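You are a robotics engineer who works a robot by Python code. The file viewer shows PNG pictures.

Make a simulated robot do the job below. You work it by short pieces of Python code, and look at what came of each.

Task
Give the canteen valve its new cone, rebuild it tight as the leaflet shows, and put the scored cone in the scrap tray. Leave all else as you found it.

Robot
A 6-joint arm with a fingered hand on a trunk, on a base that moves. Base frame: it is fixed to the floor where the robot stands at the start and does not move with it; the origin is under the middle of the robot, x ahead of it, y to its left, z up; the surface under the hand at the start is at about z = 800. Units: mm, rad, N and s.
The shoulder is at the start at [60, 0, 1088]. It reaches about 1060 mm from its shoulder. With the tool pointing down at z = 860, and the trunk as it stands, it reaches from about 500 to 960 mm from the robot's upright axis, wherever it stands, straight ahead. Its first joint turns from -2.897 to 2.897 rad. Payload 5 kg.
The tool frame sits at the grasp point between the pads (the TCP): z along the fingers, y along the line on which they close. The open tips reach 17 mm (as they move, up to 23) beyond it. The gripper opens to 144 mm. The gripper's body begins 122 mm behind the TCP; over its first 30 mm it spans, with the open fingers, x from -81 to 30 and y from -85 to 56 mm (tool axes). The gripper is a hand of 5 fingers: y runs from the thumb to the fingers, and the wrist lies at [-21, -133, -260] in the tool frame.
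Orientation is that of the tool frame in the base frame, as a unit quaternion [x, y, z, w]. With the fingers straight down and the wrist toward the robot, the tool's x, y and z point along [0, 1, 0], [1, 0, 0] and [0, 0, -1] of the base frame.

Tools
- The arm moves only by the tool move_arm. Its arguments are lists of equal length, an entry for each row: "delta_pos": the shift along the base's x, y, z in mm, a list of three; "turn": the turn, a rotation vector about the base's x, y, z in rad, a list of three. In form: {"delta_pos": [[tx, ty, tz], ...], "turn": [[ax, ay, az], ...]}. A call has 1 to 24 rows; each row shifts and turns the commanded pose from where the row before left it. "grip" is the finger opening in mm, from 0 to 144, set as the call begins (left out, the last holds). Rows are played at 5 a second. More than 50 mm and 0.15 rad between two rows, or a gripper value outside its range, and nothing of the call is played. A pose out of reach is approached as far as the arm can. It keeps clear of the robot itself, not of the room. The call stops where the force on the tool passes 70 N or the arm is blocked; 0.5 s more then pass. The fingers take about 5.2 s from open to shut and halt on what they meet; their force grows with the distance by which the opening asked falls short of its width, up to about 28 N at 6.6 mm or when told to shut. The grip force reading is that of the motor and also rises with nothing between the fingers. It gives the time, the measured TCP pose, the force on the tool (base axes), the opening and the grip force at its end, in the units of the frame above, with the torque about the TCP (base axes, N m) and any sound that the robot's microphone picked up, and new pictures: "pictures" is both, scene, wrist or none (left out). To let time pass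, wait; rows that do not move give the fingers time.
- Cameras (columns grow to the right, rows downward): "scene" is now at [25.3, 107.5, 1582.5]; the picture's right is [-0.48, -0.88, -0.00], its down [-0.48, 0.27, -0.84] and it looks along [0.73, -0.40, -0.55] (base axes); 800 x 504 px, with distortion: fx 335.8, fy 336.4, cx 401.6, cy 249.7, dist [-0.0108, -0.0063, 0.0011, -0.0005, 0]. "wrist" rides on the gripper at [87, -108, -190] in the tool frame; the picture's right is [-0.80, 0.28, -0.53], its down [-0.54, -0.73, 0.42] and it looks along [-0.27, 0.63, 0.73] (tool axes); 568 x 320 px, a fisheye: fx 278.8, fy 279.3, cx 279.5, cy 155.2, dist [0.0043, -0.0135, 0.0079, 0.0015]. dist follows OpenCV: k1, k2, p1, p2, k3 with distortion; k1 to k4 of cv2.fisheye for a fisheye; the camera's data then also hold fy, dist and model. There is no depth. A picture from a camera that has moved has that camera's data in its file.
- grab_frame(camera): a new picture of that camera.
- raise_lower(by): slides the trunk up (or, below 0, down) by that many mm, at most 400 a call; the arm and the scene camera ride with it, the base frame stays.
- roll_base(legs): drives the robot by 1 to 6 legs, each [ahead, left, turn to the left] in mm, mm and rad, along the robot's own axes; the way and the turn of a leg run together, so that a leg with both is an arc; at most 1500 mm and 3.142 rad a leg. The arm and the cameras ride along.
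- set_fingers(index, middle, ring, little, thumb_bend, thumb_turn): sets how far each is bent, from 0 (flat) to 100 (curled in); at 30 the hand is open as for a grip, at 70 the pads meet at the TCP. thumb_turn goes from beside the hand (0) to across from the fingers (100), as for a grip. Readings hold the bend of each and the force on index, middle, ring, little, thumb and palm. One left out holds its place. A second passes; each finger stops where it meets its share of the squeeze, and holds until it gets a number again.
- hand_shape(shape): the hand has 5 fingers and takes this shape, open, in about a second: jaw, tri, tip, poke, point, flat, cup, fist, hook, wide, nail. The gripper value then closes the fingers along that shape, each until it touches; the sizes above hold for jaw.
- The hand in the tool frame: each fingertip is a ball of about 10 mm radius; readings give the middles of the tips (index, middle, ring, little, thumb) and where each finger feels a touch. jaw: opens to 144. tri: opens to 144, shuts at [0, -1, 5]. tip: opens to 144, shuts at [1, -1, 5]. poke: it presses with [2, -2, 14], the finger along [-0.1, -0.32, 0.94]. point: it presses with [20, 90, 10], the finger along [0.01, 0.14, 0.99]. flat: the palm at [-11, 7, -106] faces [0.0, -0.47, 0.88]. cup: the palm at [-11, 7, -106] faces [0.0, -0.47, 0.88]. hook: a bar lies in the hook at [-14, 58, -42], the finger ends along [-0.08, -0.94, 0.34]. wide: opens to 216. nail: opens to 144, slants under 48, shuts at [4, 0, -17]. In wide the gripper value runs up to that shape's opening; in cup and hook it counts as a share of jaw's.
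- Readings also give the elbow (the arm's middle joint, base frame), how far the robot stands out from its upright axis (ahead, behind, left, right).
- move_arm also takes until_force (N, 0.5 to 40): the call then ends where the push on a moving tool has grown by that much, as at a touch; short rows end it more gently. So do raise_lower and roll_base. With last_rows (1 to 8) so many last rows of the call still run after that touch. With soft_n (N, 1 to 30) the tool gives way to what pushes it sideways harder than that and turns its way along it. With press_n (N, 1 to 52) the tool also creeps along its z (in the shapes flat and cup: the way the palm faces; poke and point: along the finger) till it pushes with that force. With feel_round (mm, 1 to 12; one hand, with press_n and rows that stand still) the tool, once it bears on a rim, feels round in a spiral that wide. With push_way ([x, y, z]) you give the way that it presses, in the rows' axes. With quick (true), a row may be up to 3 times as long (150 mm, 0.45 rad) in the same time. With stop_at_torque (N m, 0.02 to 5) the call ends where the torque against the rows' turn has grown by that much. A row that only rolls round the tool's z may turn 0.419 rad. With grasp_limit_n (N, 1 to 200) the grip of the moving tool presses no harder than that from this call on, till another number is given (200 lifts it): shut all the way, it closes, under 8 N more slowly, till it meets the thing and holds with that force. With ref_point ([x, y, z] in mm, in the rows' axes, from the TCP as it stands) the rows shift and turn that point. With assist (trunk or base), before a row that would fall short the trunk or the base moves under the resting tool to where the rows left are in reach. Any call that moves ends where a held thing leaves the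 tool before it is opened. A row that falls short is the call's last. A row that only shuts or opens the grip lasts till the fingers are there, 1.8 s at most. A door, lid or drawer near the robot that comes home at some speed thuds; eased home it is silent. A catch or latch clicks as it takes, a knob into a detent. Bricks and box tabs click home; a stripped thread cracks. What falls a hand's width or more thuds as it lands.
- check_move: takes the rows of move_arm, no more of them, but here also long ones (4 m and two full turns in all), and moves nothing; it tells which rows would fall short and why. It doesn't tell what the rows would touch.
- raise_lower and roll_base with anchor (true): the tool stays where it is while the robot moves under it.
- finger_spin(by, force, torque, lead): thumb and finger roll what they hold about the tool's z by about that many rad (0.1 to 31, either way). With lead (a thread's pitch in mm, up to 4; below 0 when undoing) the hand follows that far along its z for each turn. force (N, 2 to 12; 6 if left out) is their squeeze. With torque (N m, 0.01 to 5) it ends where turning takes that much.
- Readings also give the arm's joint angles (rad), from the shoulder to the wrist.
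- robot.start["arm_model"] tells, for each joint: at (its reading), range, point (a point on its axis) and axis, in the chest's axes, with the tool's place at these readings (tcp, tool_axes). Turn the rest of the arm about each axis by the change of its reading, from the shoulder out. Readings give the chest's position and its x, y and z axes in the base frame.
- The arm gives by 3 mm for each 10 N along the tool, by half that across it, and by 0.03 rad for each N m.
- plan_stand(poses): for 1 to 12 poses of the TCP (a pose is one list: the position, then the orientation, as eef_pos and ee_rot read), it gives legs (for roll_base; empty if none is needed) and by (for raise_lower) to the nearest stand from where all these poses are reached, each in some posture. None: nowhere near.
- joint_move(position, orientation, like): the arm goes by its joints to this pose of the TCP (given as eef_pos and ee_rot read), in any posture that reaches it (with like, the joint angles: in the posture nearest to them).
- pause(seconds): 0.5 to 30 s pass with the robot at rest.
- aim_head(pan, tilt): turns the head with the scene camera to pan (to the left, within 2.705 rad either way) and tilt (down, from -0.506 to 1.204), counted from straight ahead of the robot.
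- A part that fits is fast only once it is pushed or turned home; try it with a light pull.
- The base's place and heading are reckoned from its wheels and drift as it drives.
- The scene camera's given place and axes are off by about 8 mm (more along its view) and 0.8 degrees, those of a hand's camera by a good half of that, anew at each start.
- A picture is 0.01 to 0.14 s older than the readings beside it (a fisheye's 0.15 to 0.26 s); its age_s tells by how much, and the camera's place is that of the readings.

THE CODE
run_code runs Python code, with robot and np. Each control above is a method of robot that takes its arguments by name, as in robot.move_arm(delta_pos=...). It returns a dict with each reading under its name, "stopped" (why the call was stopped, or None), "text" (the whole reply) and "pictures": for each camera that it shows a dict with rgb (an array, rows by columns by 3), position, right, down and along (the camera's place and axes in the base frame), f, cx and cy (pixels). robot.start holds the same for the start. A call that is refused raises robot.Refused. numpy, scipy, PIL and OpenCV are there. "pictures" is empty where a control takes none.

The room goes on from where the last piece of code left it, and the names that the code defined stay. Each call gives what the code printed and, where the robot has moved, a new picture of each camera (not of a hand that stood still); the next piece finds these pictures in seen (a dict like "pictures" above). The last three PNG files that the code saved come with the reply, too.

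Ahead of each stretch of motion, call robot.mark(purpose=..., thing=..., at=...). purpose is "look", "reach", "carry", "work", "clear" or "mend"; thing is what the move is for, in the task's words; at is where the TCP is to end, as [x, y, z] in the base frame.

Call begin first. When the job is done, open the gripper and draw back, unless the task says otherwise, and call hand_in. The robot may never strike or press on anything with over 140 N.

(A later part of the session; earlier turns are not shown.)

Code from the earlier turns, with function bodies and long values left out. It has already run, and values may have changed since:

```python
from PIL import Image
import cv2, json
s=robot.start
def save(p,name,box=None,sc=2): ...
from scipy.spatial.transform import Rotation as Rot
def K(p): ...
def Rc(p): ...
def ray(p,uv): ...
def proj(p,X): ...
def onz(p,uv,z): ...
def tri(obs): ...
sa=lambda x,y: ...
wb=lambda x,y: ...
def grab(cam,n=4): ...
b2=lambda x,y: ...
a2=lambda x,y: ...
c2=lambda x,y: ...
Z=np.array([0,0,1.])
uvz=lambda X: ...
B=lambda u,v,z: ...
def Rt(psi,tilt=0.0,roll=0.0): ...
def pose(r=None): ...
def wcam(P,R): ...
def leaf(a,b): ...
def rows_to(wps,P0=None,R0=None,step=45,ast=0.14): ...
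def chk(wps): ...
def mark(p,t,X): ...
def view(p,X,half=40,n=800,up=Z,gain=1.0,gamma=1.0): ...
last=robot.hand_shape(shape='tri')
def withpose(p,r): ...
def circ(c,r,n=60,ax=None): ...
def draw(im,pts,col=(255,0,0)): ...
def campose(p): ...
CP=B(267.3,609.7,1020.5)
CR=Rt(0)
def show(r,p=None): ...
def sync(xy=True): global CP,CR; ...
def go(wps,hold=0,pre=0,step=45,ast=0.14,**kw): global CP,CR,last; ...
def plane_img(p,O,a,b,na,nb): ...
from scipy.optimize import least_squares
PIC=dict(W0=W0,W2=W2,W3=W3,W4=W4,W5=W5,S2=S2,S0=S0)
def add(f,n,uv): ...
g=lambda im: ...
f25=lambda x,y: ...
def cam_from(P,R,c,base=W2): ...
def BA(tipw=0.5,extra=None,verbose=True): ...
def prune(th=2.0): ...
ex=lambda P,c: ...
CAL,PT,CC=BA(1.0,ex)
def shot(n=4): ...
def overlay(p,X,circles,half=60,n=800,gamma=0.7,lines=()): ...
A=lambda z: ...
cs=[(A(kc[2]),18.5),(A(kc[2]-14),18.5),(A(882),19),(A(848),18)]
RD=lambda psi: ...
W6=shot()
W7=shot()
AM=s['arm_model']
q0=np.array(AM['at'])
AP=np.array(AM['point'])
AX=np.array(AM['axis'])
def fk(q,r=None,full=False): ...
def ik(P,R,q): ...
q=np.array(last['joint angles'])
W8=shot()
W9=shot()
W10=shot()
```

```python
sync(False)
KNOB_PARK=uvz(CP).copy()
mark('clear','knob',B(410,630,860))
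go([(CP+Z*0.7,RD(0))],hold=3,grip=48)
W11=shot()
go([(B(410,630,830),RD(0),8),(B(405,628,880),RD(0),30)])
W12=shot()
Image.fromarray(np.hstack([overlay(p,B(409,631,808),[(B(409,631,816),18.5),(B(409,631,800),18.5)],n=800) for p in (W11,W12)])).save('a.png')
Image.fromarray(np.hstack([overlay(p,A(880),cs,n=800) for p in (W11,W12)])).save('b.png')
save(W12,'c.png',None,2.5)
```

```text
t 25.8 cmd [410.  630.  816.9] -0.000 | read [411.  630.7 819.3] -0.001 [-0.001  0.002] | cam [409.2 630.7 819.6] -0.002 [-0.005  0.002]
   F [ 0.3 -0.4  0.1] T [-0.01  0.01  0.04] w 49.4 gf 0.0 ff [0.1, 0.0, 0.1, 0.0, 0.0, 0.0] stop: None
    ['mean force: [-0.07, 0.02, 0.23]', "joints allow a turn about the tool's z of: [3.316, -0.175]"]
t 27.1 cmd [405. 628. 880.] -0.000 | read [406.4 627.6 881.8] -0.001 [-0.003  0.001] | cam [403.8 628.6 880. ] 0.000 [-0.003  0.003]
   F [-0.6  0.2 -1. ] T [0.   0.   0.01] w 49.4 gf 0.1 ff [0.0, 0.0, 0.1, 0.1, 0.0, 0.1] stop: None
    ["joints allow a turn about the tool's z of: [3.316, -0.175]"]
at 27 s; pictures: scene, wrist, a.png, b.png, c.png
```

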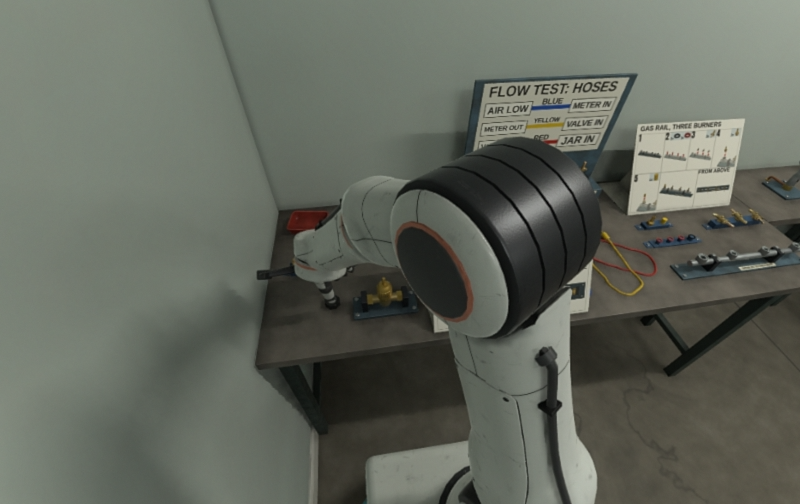

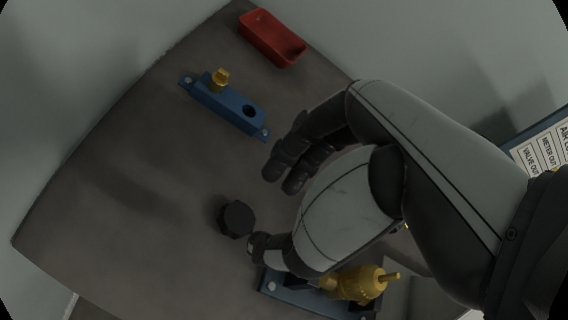

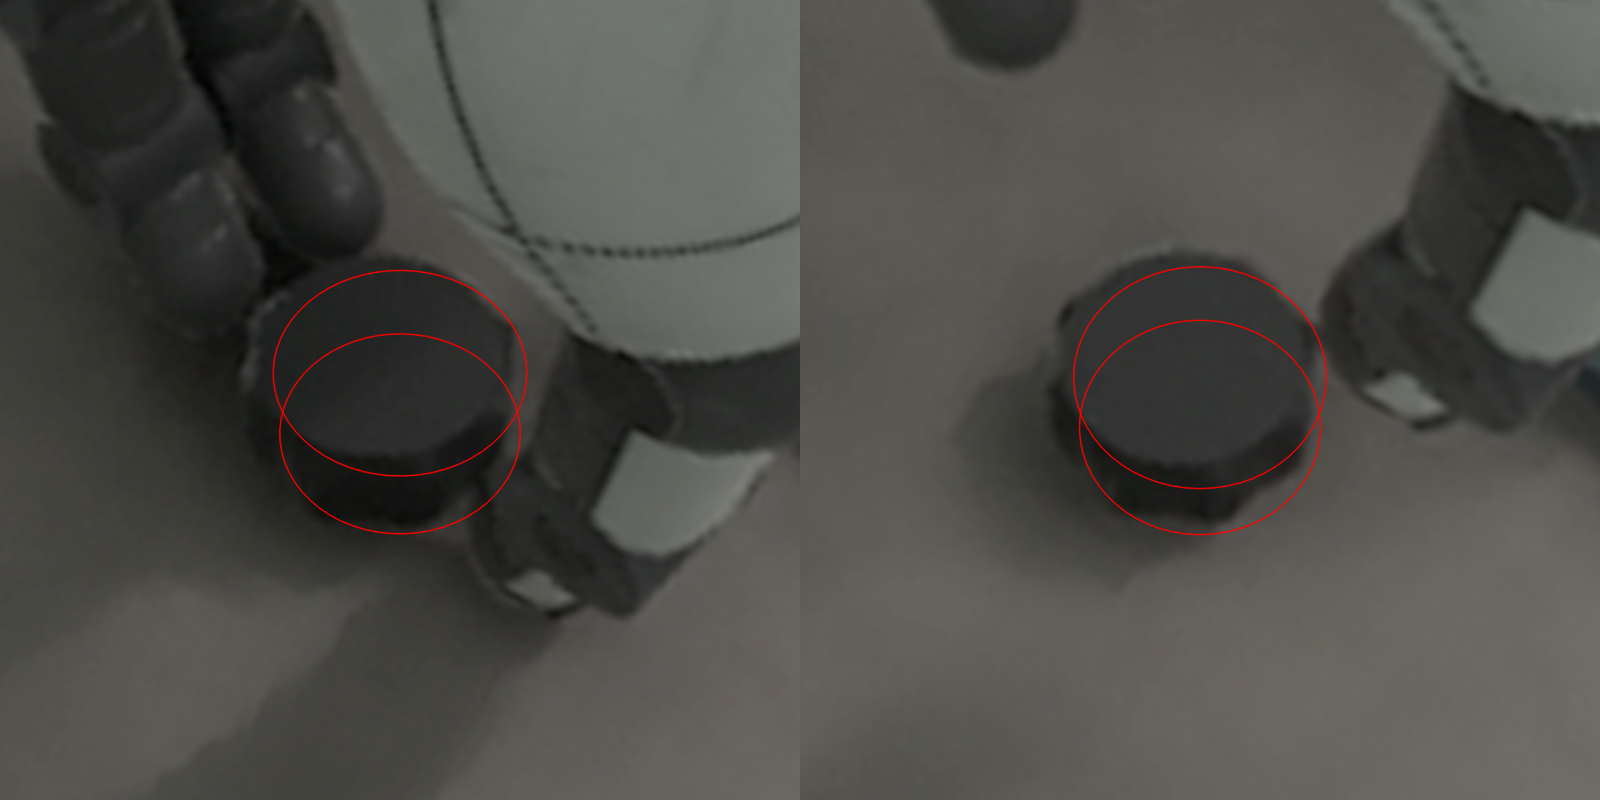

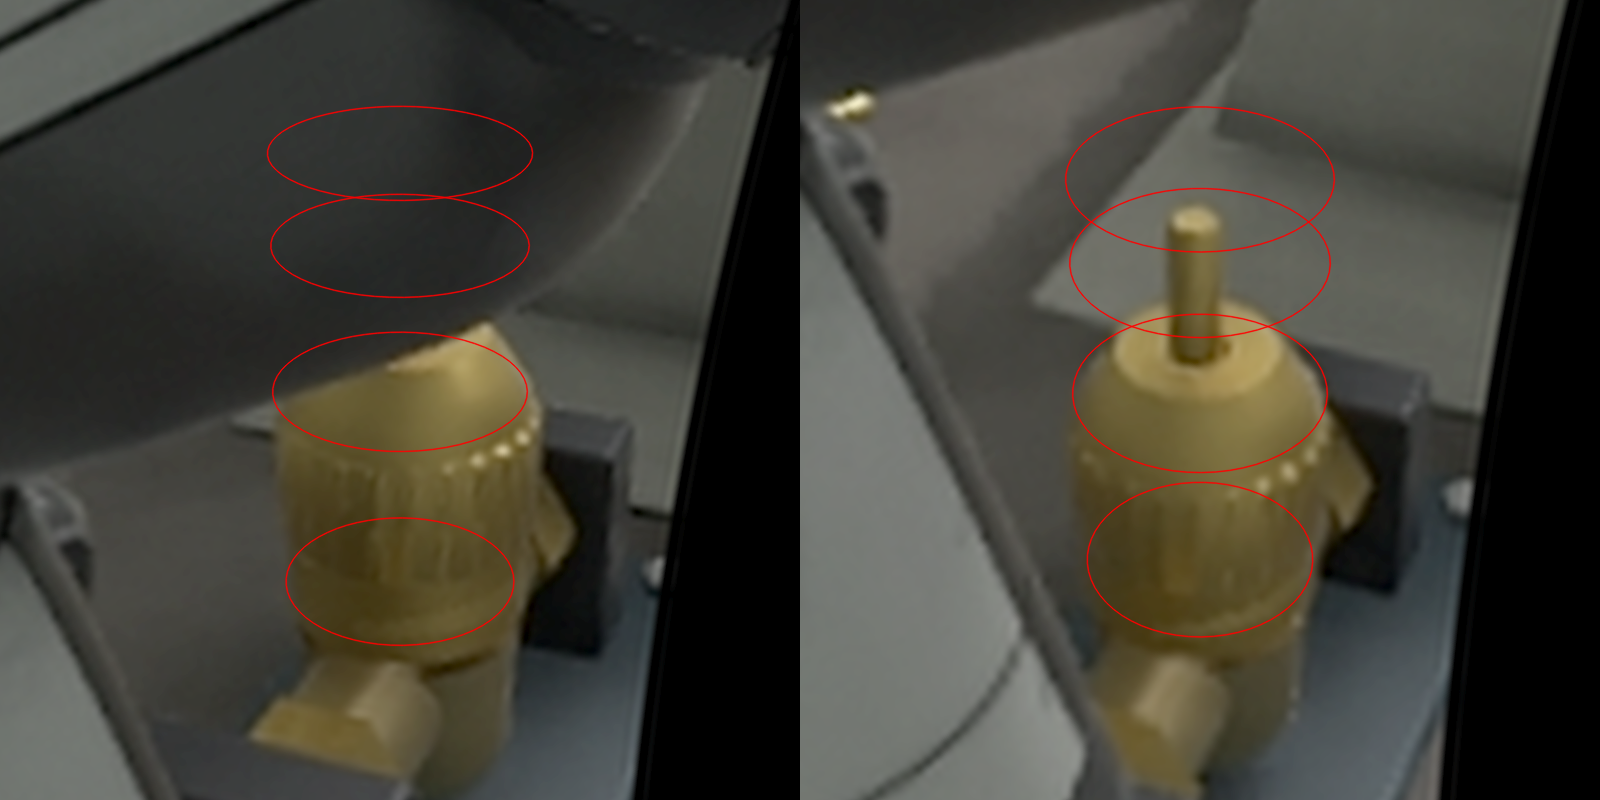

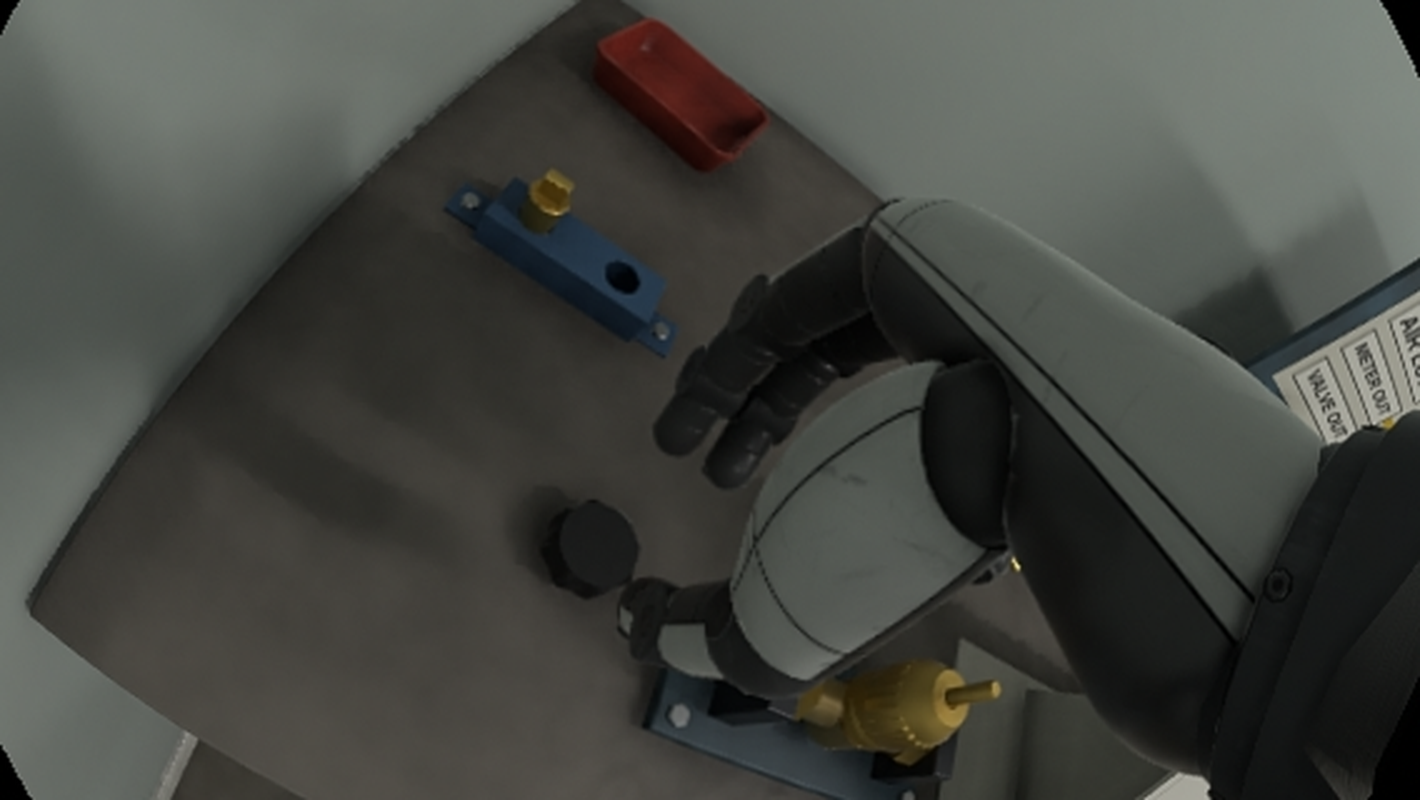

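```python
def blob(p,X,dark=False,half=12):
    im,bk,fw=view(p,X,half,120)
    a=im.astype(float); v=a[...,0]+a[...,1]*.3 if not dark else -a.sum(2)
    v=cv2.GaussianBlur(v,(0,0),1.5)
    yy,xx=np.mgrid[:120,:120]; rr=np.hypot(xx-59.5,yy-59.5)
    bg=np.median(v[(rr>40)&(rr<52)]); fg=np.percentile(v[rr<25],65)
    m=(v>(bg+fg)/2).astype(np.uint8); m=cv2.morphologyEx(m,cv2.MORPH_OPEN,np.ones((7,7),np.uint8))
    n,lab,st,ce=cv2.connectedComponentsWithStats(m)
    if n<2: return None,im
    k=1+np.argmax([((lab==i)&(rr<25)).sum() for i in range(1,n)])
    hull=cv2.convexHull(np.argwhere(lab==k)[:,::-1].astype(np.int32)); M=cv2.moments(hull); c=(M['m10']/M['m00'],M['m01']/M['m00'])
    im=(255*(im/255.)**.6).astype(np.uint8); cv2.polylines(im,[hull],True,(255,0,0),1); cv2.circle(im,(int(c[0]),int(c[1])),1,(0,255,0),-1)
    return bk(*c),im
def sheet(names,feats=('s_bl','s_fl','s_fr','h1','h2','hole'),fn='a.png'):
    out={};rows=[]
    for f in feats:
        row=[]
        for n in names:
            p=CC.get(n,PIC[n]); uv,im=blob(p,PT[f],f=='hole',18 if f=='hole' else 11); out[f,n]=uv
            im=cv2.resize(im,(180,180)); cv2.putText(im,f+' '+n,(2,12),0,.45,(255,255,0)); row.append(im)
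        rows.append(np.hstack(row))
    Image.fromarray(np.vstack(rows)).save(fn); return out
PIC.update(W6=W6,W8=W8,W9=W9,W11=W11,W12=W12)
BL=sheet(['W4','W5','W6','W8','W9','W11','W12'])
Image.fromarray(np.hstack([overlay(p,B(511,772,835),[],half=30,n=600) for p in (CC['W5'],W11,W12)])).save('b.png')
```

```text
at 27 s; pictures: a.png, b.png
```

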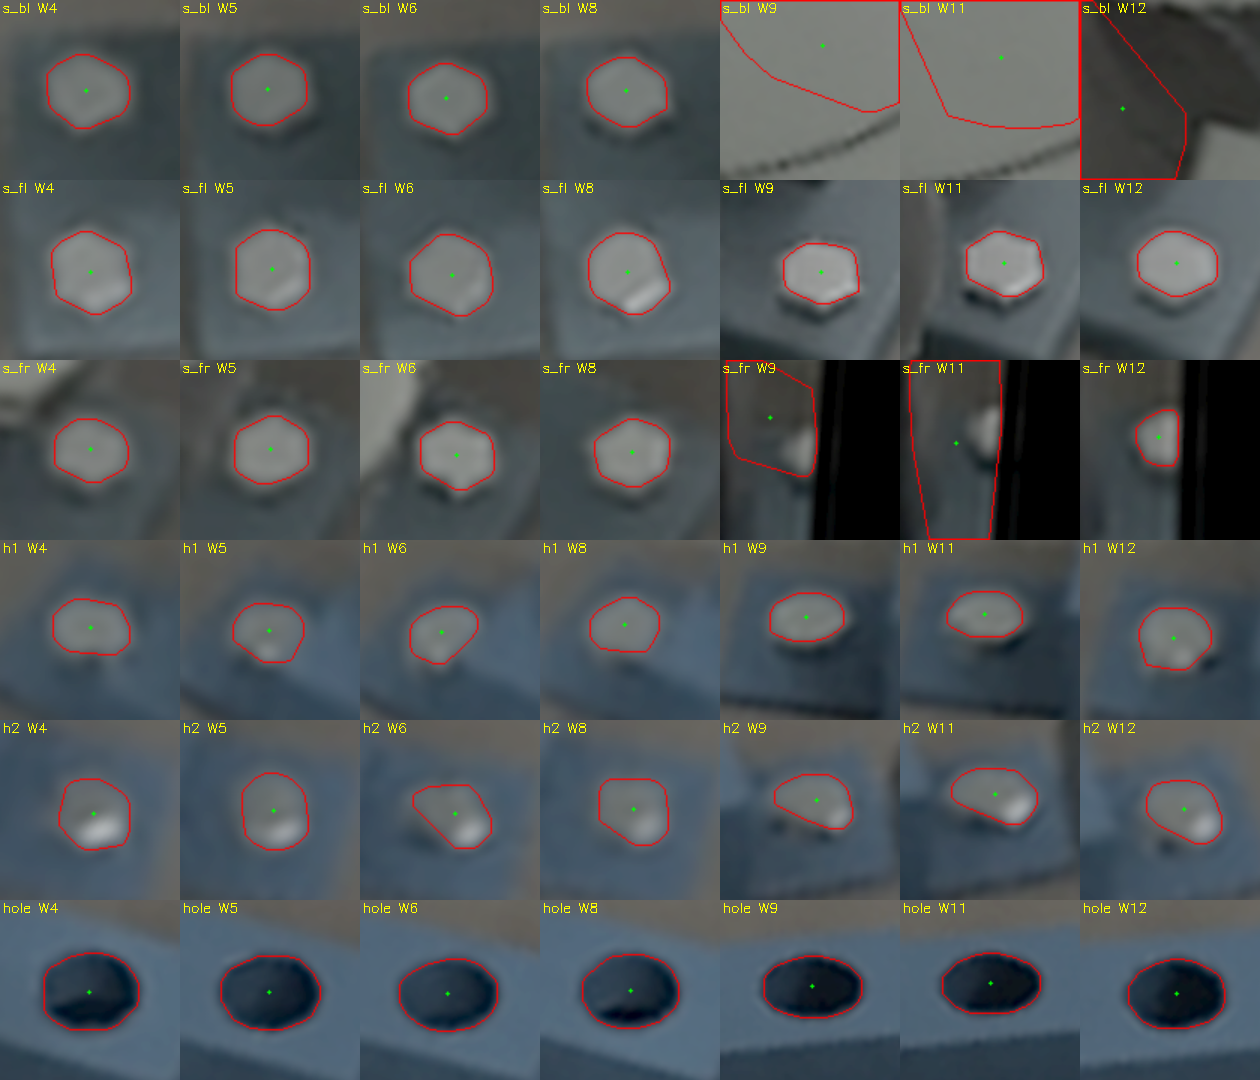

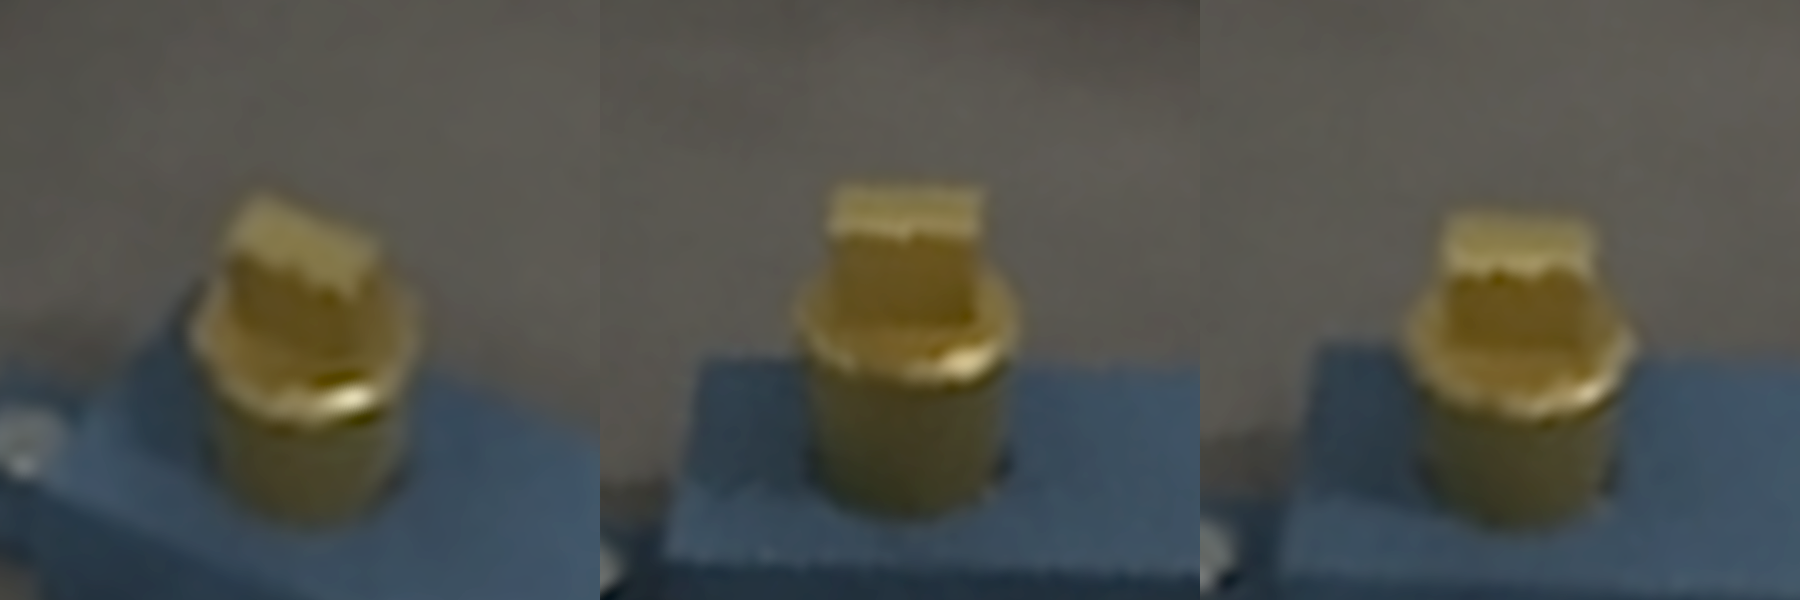

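```python
for (f,n),uv in BL.items():
    if f in('s_bl','s_fr') and n in('W9','W11','W12'): continue
    add(f,n,uv)
for n,p,xy in (('W5',CC['W5'],(303,243)),('W11',W11,(307,211)),('W12',W12,(320,243))):
    add('tang',n,view(p,B(511,772,835),30,600)[1](*xy))
add('lfoot','W12',view(W12,A(880),60,800)[1](230,299)); add('lfoot','W11',view(W11,A(880),60,800)[1](229,428))
ex2=lambda P,c:np.r_[ex(P,c),(P['lfoot'][2]-800)/1.0,(P['knob']-B(270.2,610.3,0))[:2]/1.0]
CAL,PT,CC=BA(1.0,ex2)
kc=PT['knob'].copy()
cs=[(A(917),4),(A(894),12),(A(881),20),(A(857),20),(A(847),19)]
Image.fromarray(np.hstack([overlay(CC[n],A(880),cs,n=600,half=50) for n in ('W8','W11','W12')])).save('a.png')
```

```text
cal [-3.394 -5.201 -4.58   0.002 -0.004 -0.003] sd [0.703 0.88  1.056 0.002 0.002 0.001] rms 0.5219543151609705
  knob [270.6 610.1 922.7] [0.5 0.8 1.1]
  s_bl [346.5 634.8 809.8] [0.6 0.9 1.1]
  s_fl [345.2 583.9 809.8] [0.5 0.9 1.1]
  s_fr [195.7 586.7 809.8] [0.6 1.  1.1]
  h1 [545.8 767.3 801.5] [1.  1.  1.2]
  h2 [420.4 768.5 801.4] [0.7 1.  1.2]
  hole [456.  768.3 817.7] [0.8 1.  1.2]
  tang [510.2 766.9 848.9] [1.1 1.1 1.4]
  corner [ 598.4 1060.7  797.4] [3.  1.6 2. ]
  lfoot [159.3 702.4 799.4] [0.7 1.1 0.9]
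 tips [array([-0.4, -0.8]), array([1.2, 0.3]), array([ 0.4, -0.5]), array([-0. , -0.2]), array([-0.9,  0.8]), array([-0.8,  0.6])]
at 27 s; pictures: a.png
```

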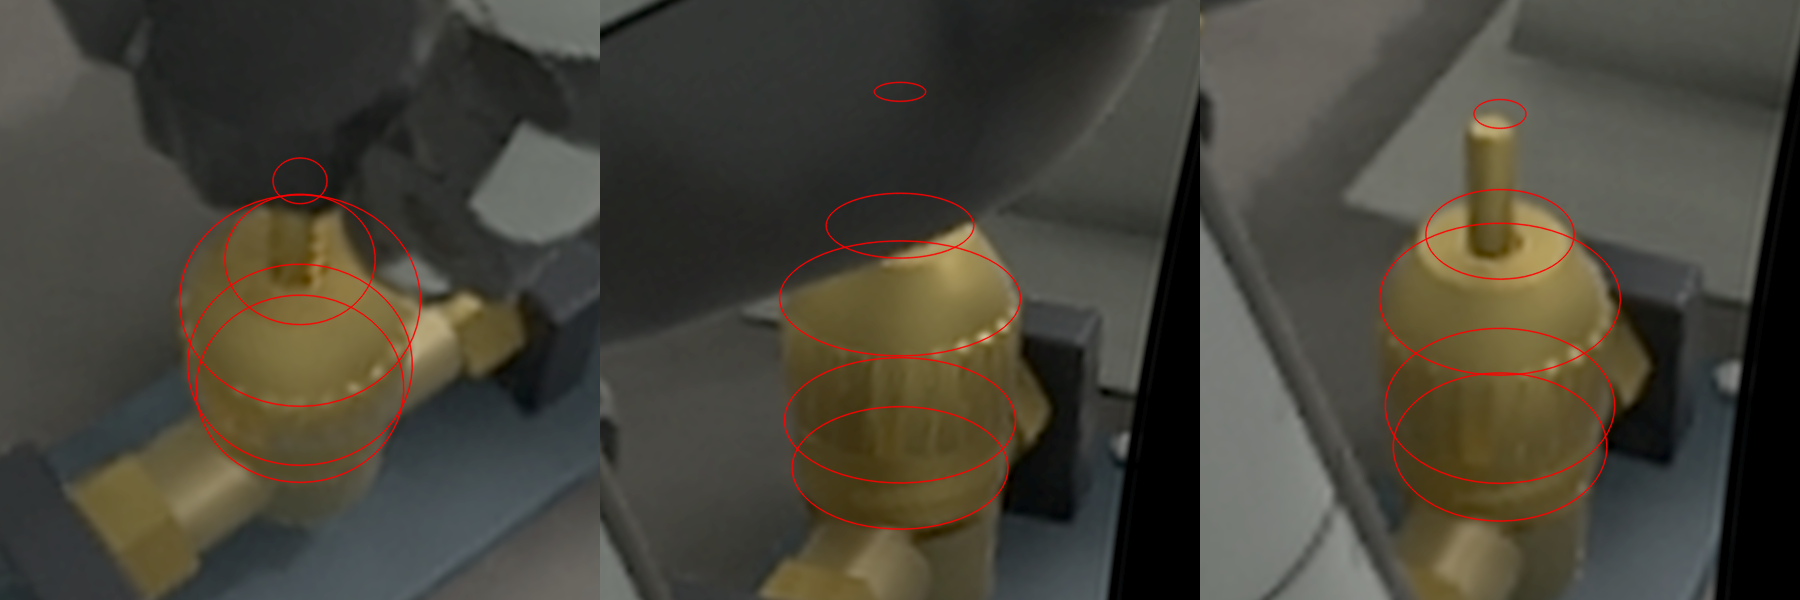

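```python
AXU,AXV=271.0,610.5
A=lambda z:B(AXU,AXV,z)
mark('reach','cap',A(878))
last=robot.hand_shape(shape='tip'); print(last['fingertips'],last['bend'])
go([(B(365,622,945),RD(-0.1)),(B(290,613,962),RD(-0.25)),(A(950),RD(-0.3))],step=30,grip=60,hold=2)
print(last['fingertips'])
W13=shot()
cs=[(A(915),4),(A(892),12),(A(881),20),(A(860),20)]
Image.fromarray(overlay(W13,A(900),cs,n=900,half=70)).save('a.png')
```

```text
[[0.1, 80.3, 4.1], [-13.3, -5.3, -64.6], [-34.8, -10.1, -79.5], [-51.3, -12.1, -87.6], [0.5, -83.1, 2.6]] [31.0, 92.0, 95.0, 96.0, 33.0, 97.0]
t 30.6 cmd [271.  610.5 950. ] -0.300 | read [269.9 611.1 953. ] -0.304 [0.001 0.003] | cam [271.1 610.  952.1] -0.303 [-0.002  0.001]
   F [-0.8 -0.2 -0.7] T [ 0.01 -0.01  0.01] w 60.3 gf 0.0 ff [0.0, 0.0, 0.0, 0.1, 0.1, 0.0] stop: None
    ['mean force: [-0.03, -0.45, 0.34]', "joints allow a turn about the tool's z of: [3.316, -0.175]"]
[[-0.4, 40.0, 5.4], [-12.7, -6.4, -67.3], [-34.8, -10.1, -79.5], [-50.5, -11.3, -89.0], [0.1, -40.6, 3.4]]
at 31 s; pictures: scene, wrist, a.png
```

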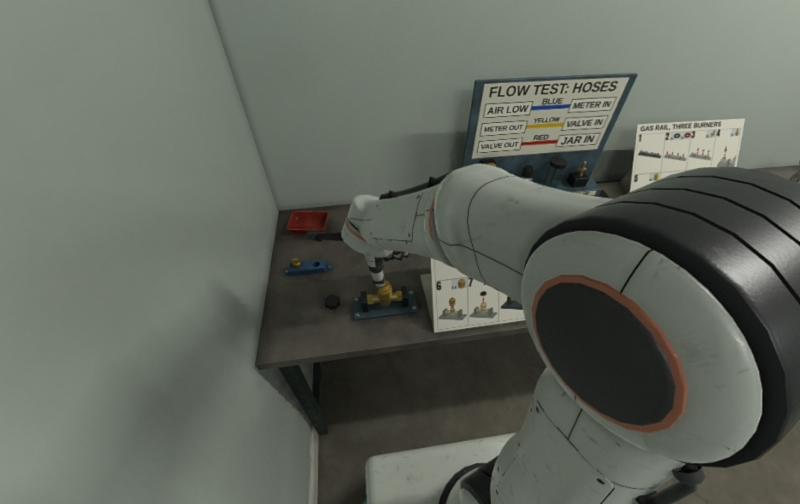

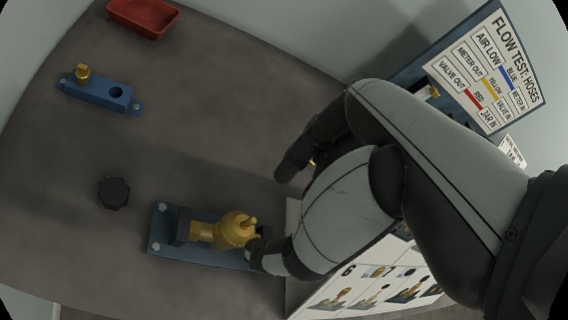

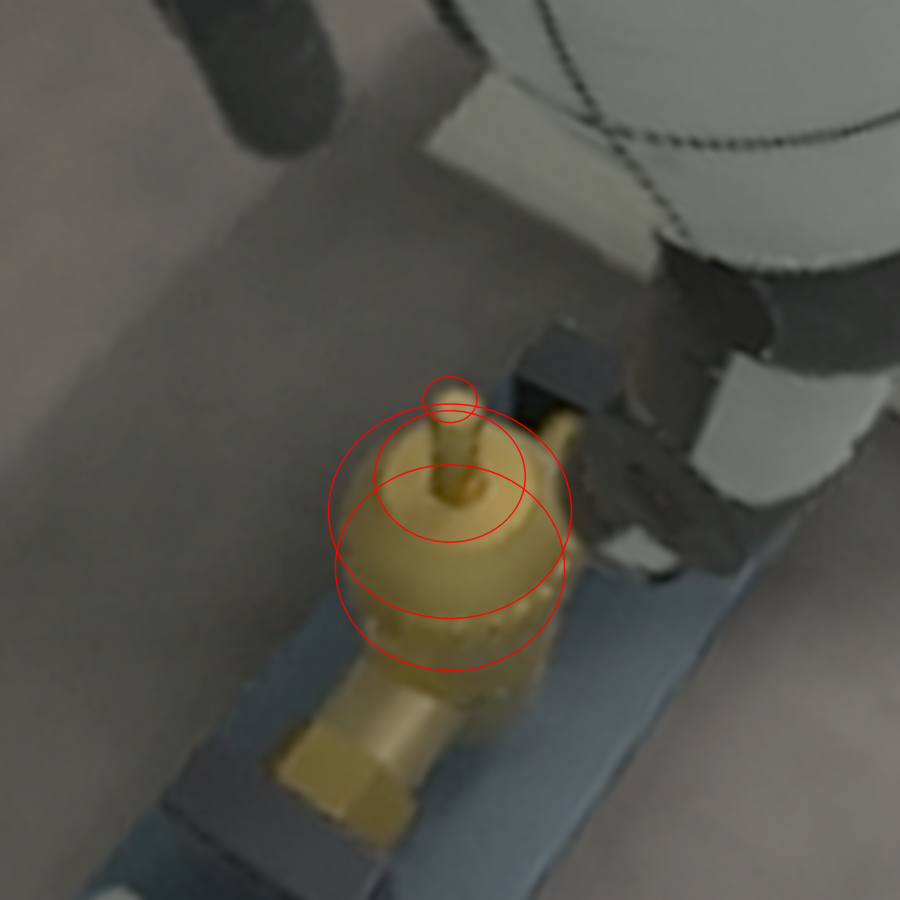

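```python
CP=CP+Z*1.3
go([(B(270.3,610.0,877.5),RD(-0.3))],step=20,grip=52)
W14=shot()
PIC.update(W13=W13,W14=W14)
BL=sheet(['W13','W14'],fn='b.png')
T=lambda p,x,y,z:p['P']+p['R']@np.array([x,y,z],float)
Image.fromarray(overlay(W14,A(880),cs,n=1000,half=60,lines=[(T(W14,0,-40,5),T(W14,0,40,5)),(T(W14,0,0,-40),T(W14,0,0,5))])).save('a.png')
```

```text
t 31.9 cmd [270.3 610.  877.5] -0.300 | read [271.5 610.  878.8] -0.302 [0. 0.] | cam [269.8 611.2 878. ] -0.303 [-0.003 -0.001]
   F [-0.2 -0.4  0. ] T [ 0.02 -0.02  0.  ] w 49.9 gf 0.0 ff [0.1, 0.0, 0.1, 0.1, 0.0, 0.0] stop: None
    ["joints allow a turn about the tool's z of: [3.316, -0.349]"]
at 32 s; pictures: scene, wrist, b.png, a.png
```

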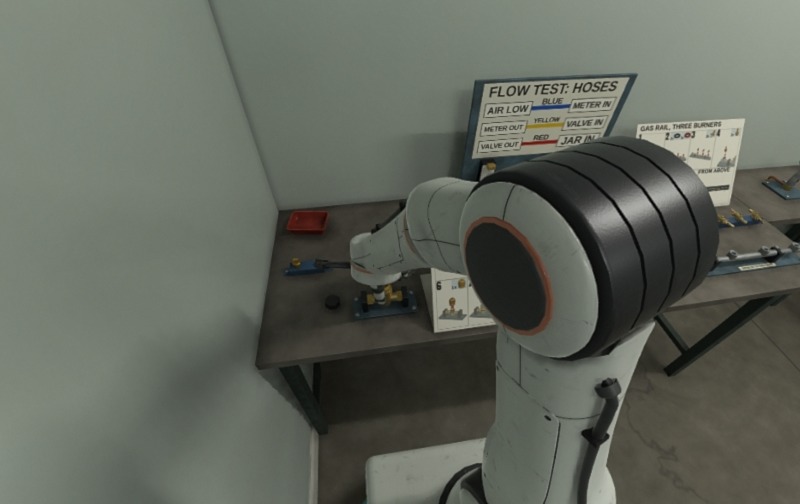

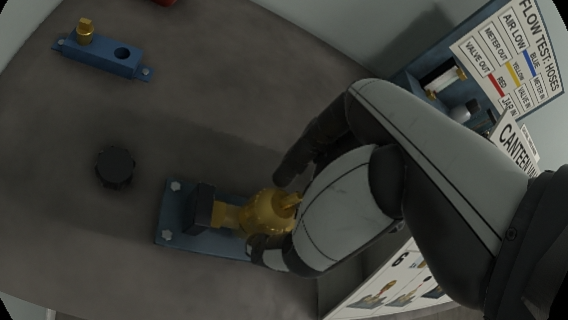

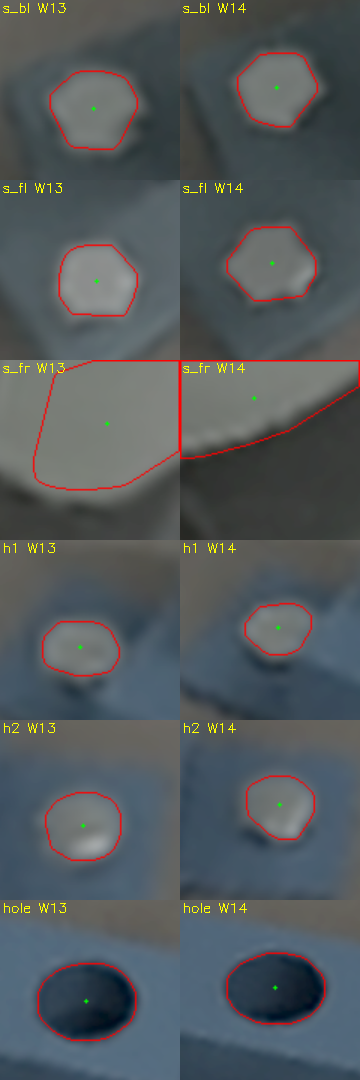

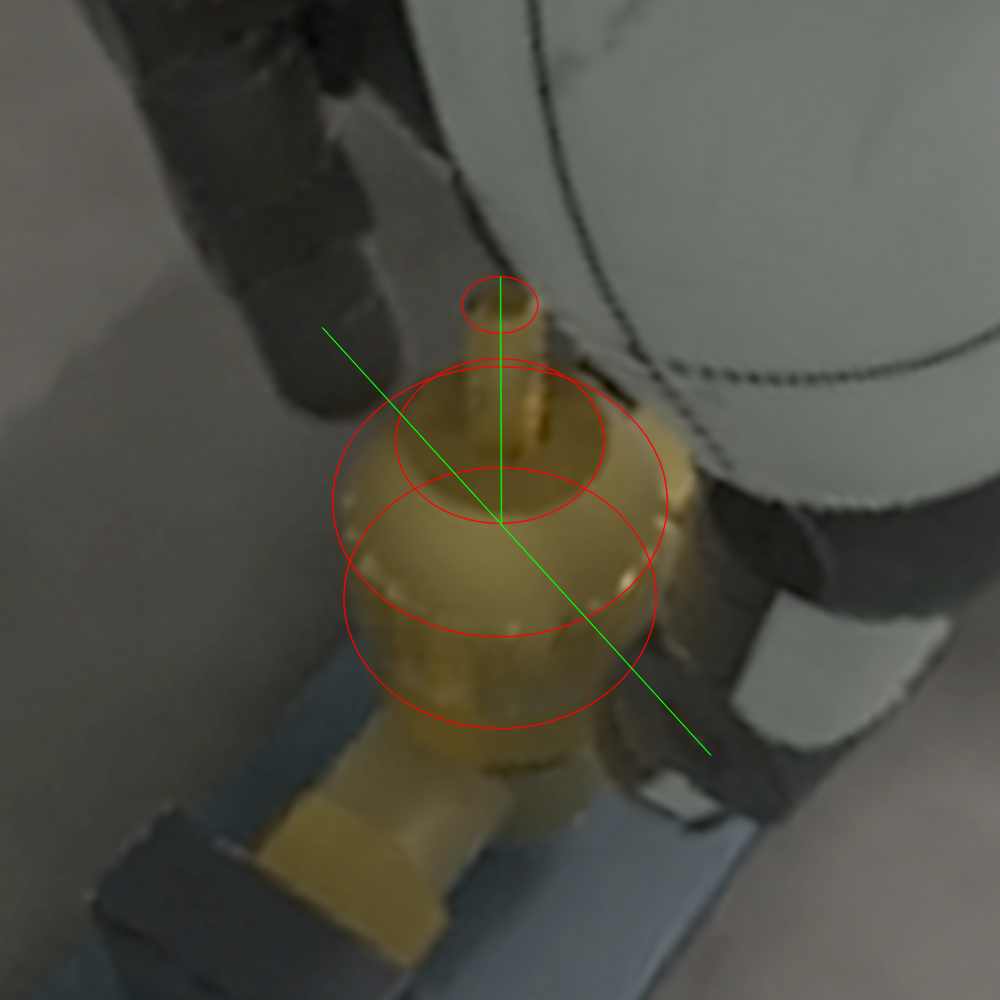

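```python
for (f,n),uv in BL.items():
    if f!='s_fr': add(f,n,uv)
mark('work','cap (unscrew)',A(884))
last=robot.finger_spin(by=-3.14,force=10,lead=-2.0)
show(last); print(last['fingertips'])
W15=shot()
Image.fromarray(np.hstack([overlay(p,A(880),cs,n=800,half=50) for p in (W14,W15)])).save('a.png')
```

```text
t 71.1 cmd [270.3 610.  877.5] -0.300 | read [296.3 600.1 892.6] 0.219 [-0.008 -0.008] | cam [297.  600.1 891.1] 0.219 [-0.012 -0.01 ]
   F [ 2.4 -0.2  1.4] T [0.01 0.02 0.02] w 0.0 gf 6.1 ff [0.1, 0.0, 0.0, 0.1, 0.0, 0.0] stop: the grip shut on nothing
    ['fingers rolled: -3.142', 'strokes: 5']
[[1.9, 11.3, 6.8], [-13.3, -5.2, -67.3], [-34.8, -9.6, -79.0], [-51.2, -11.8, -88.2], [1.2, -9.2, 5.6]]
at 71 s; pictures: scene, wrist, a.png
```

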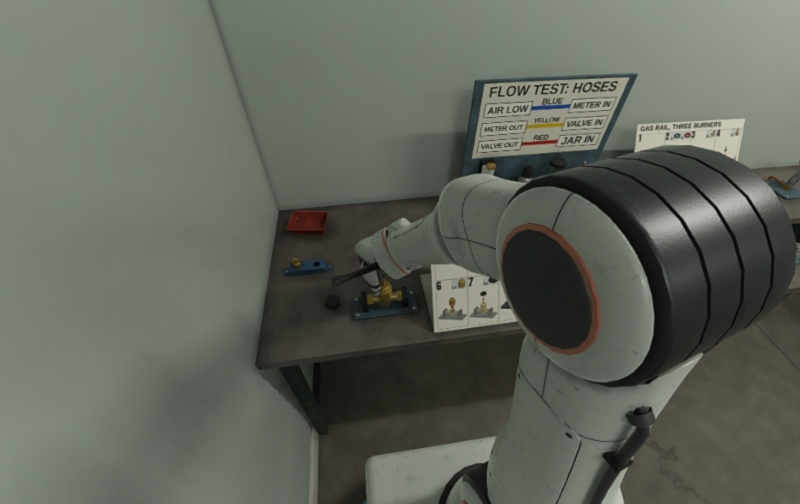

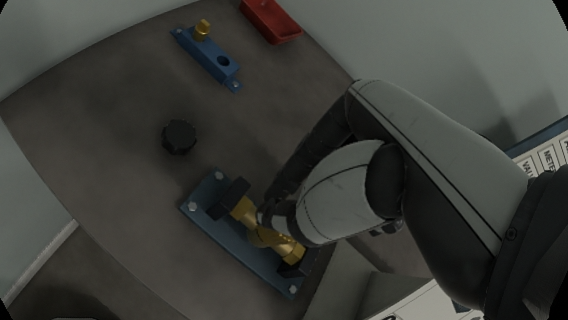

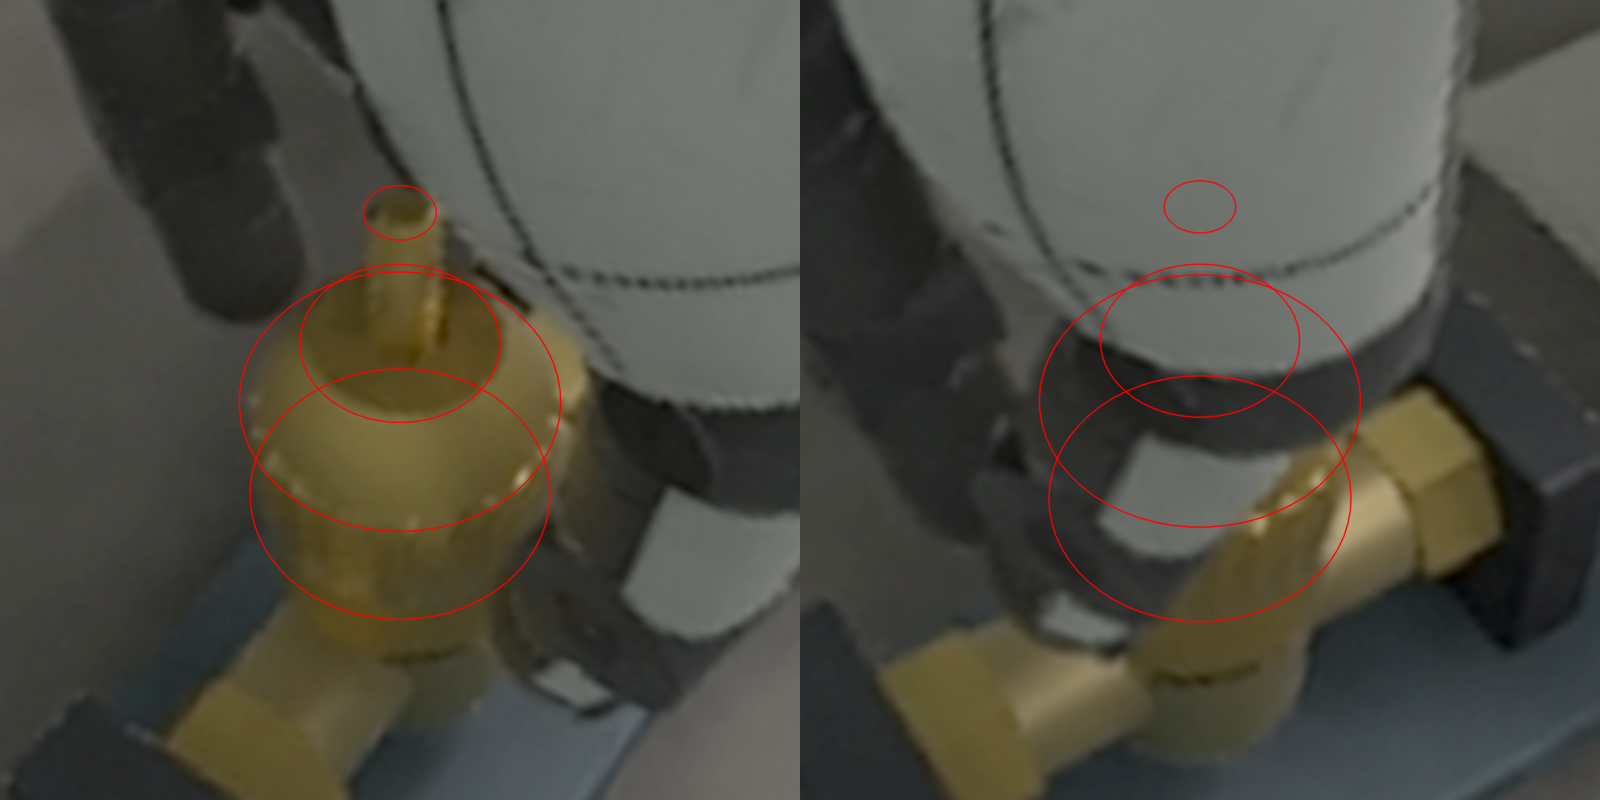

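```python
print(last['text'])
S3=grab('scene')
save(S3,'a.png',(265,195,480,345),6)
save(W15,'b.png',None,2.5)
```

```text
clock: 71.1
eef_pos: [624.4, -241.0, 892.6]
ee_rot: [0.886, 0.463, -0.005, -0.003]
contact_force: [1.6, 1.8, 1.4]
wrist_torque: [0.02, -0.01, 0.02]
width: 0.0
gripper_force: 6.1
shape: tip
bend: [66.0, 93.0, 95.0, 96.0, 70.0, 100.0]
finger forces: [0.1, 0.0, 0.0, 0.1, 0.0, 0.0]
fingertips: [[1.9, 11.3, 6.8], [-13.3, -5.2, -67.3], [-34.8, -9.6, -79.0], [-51.2, -11.8, -88.2], [1.2, -9.2, 5.6]]
joint angles: [-0.243, 0.099, 0.0, 2.316, -0.258, 0.106, 0.22]
elbow: [253.8, -17.5, 1435.0]
trunk travel left (down, up): [-497.0, 93.0]
robot x, y, heading: [152.4, 67.2, -0.823]
stands out: [615.0, 319.0, 319.0, 319.0]
chest position: [153.2, 68.2, 1088.1]
chest axes: [[0.6787, -0.7344, -0.0007], [0.7344, 0.6787, -0.0008], [0.0011, 0.0001, 1.0]]
head pan, tilt: [-0.15, 0.799]
fingers rolled: -3.142
strokes: 5
stopped: the grip shut on nothing
at 71 s; pictures: a.png, b.png
```

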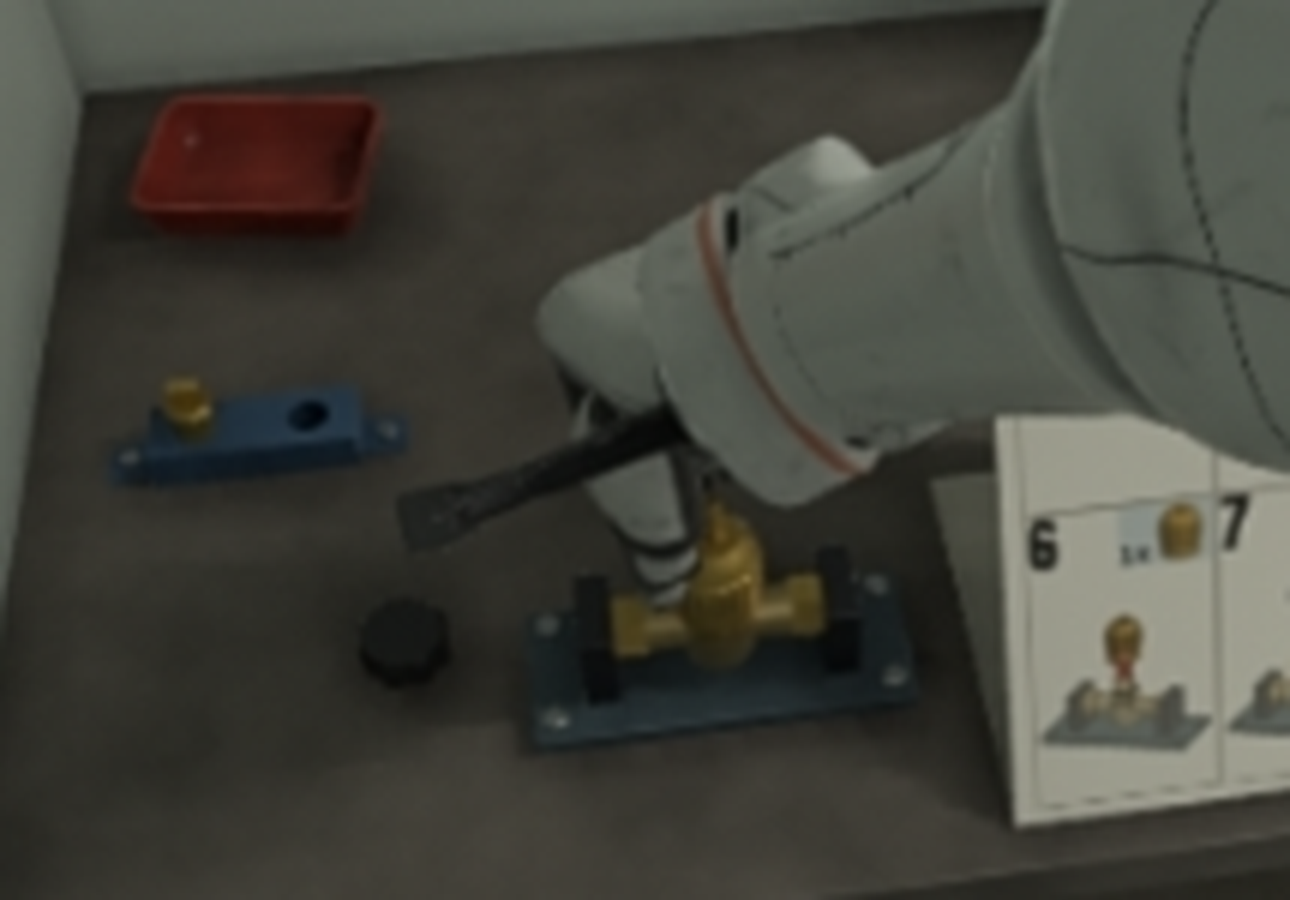

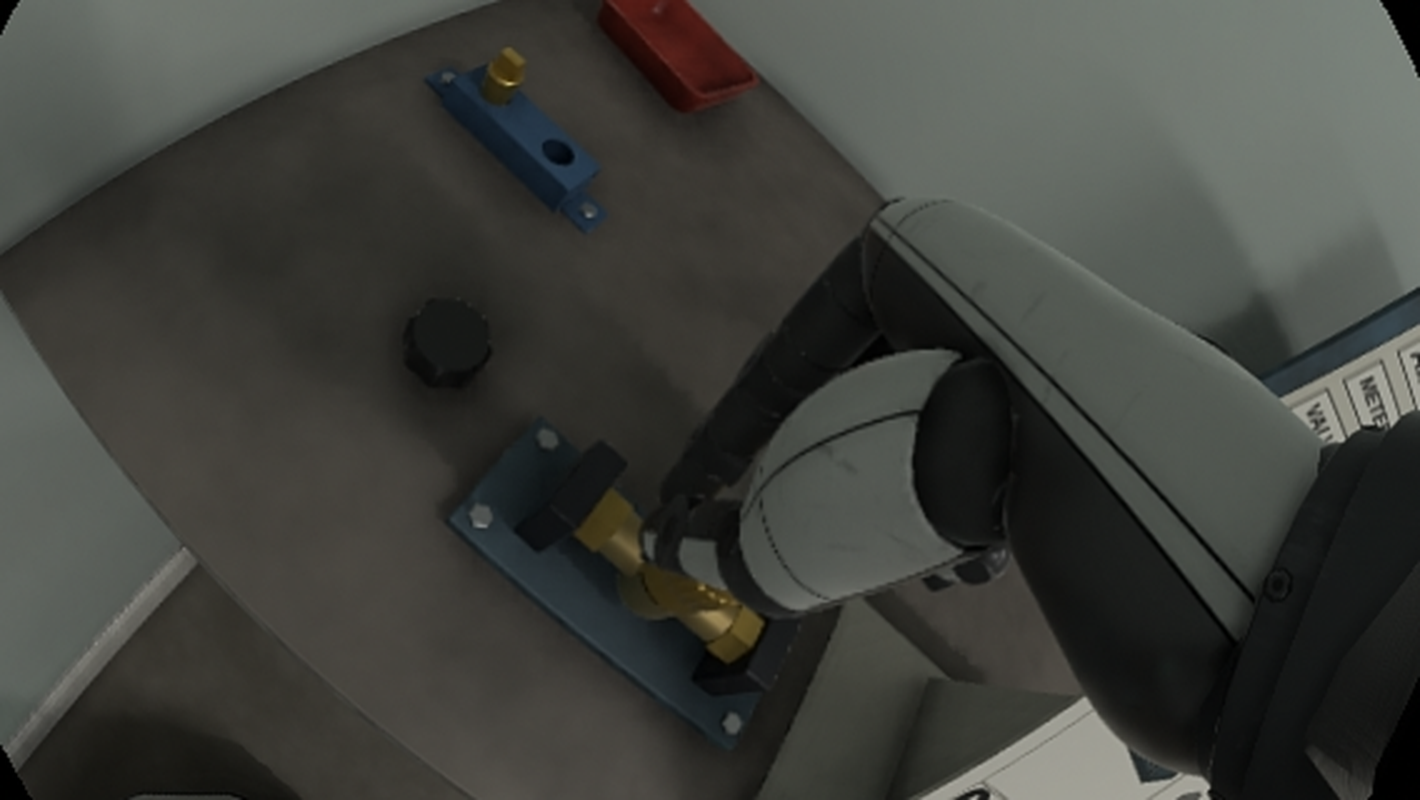

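```python
def syncall():
    global CP,CR
    p=robot.grab_frame(camera='wrist')['pictures']['wrist']; P2,R2=campose(p); P,R=pose()
    CP=(P+P2)/2; CR=Rot.from_matrix([R,R2]).mean().as_matrix()
syncall()
RD=lambda psi:Rt(psi)
qq=np.array([-0.343,0.146,0,2.286,-1.282,0.468,1.555])
for psi in (-0.2,-0.8,-1.4,-2.0,-2.3,-2.6):
    qq,e=ik(A(878),Rt(psi),qq); print(psi,qq,round(e,1),[np.round(uvz(p)) for p in fk(qq,full=True)[2][3:]])
w=[(B(306,598,905),Rt(0.2)),(B(310,600,955),Rt(0.1))]
chk(w+[(A(950),Rt(-0.8)),(A(950),Rt(-2.3)),(A(878),Rt(-2.3)),(A(878),Rt(-0.25))])
mark('mend','cap (grip anew)',w[-1][0])
go(w,step=20,grip=60)
last=robot.hand_shape(shape='tri')
W16=shot()
Image.fromarray(np.hstack([overlay(p,A(880),cs,n=800,half=50) for p in (CC['W8'],W16)])).save('a.png')
```

```text
-0.2 [-0.31   0.148  0.     2.311 -1.347  0.364  1.571] 0.0 [array([ 188.,  201., 1432.]), array([ 223.,  308., 1355.]), array([ 277.,  475., 1138.]), array([ 268.,  517., 1082.])]
-0.8 [-0.457  0.268  0.     2.146 -1.204  0.893  1.761] 0.0 [array([ 219.,  232., 1419.]), array([ 270.,  336., 1347.]), array([ 352.,  502., 1138.]), array([ 322.,  532., 1082.])]
-1.4 [-0.483  0.441  0.     1.884 -1.06   1.352  1.896] 0.0 [array([ 247.,  279., 1391.]), array([ 304.,  387., 1330.]), array([ 399.,  567., 1138.]), array([ 357.,  574., 1082.])]
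-2.0 [-0.423  0.609  0.     1.611 -0.944  1.741  2.051] 0.0 [array([ 257.,  328., 1356.]), array([ 310.,  444., 1307.]), array([ 401.,  647., 1138.]), array([ 363.,  629., 1082.])]
-2.3 [-0.373  0.678  0.     1.496 -0.881  1.895  2.154] 0.0 [array([ 253.,  349., 1339.]), array([ 301.,  470., 1297.]), array([ 385.,  684., 1138.]), array([ 353.,  655., 1082.])]
-2.6 [-0.316  0.729  0.     1.409 -0.797  2.005  2.288] 0.0 [array([ 243.,  365., 1326.]), array([ 284.,  490., 1288.]), array([ 358.,  714., 1138.]), array([ 336.,  678., 1082.])]
every row is in reach
fingertips at the last pose, as now bent (base frame): [[620.0, -274.0, 871.0], [599.0, -267.0, 945.0], [578.0, -273.0, 957.0], [563.0, -279.0, 966.0], [610.0, -258.0, 873.0]]
t 72.5 cmd [310. 600. 955.] 0.100 | read [311.1 598.9 954.8] 0.101 [0.001 0.004] | cam [309.4 599.3 956. ] 0.104 [-0.002  0.002]
   F [ 0.2 -0.8  1. ] T [ 0.02 -0.04  0.02] w 60.6 gf 0.0 ff [0.0, 0.0, 0.0, 0.1, 0.0, 0.0] stop: None
    ["joints allow a turn about the tool's z of: [0.0, 0.0]"]
at 76 s; pictures: scene, wrist, a.png
```

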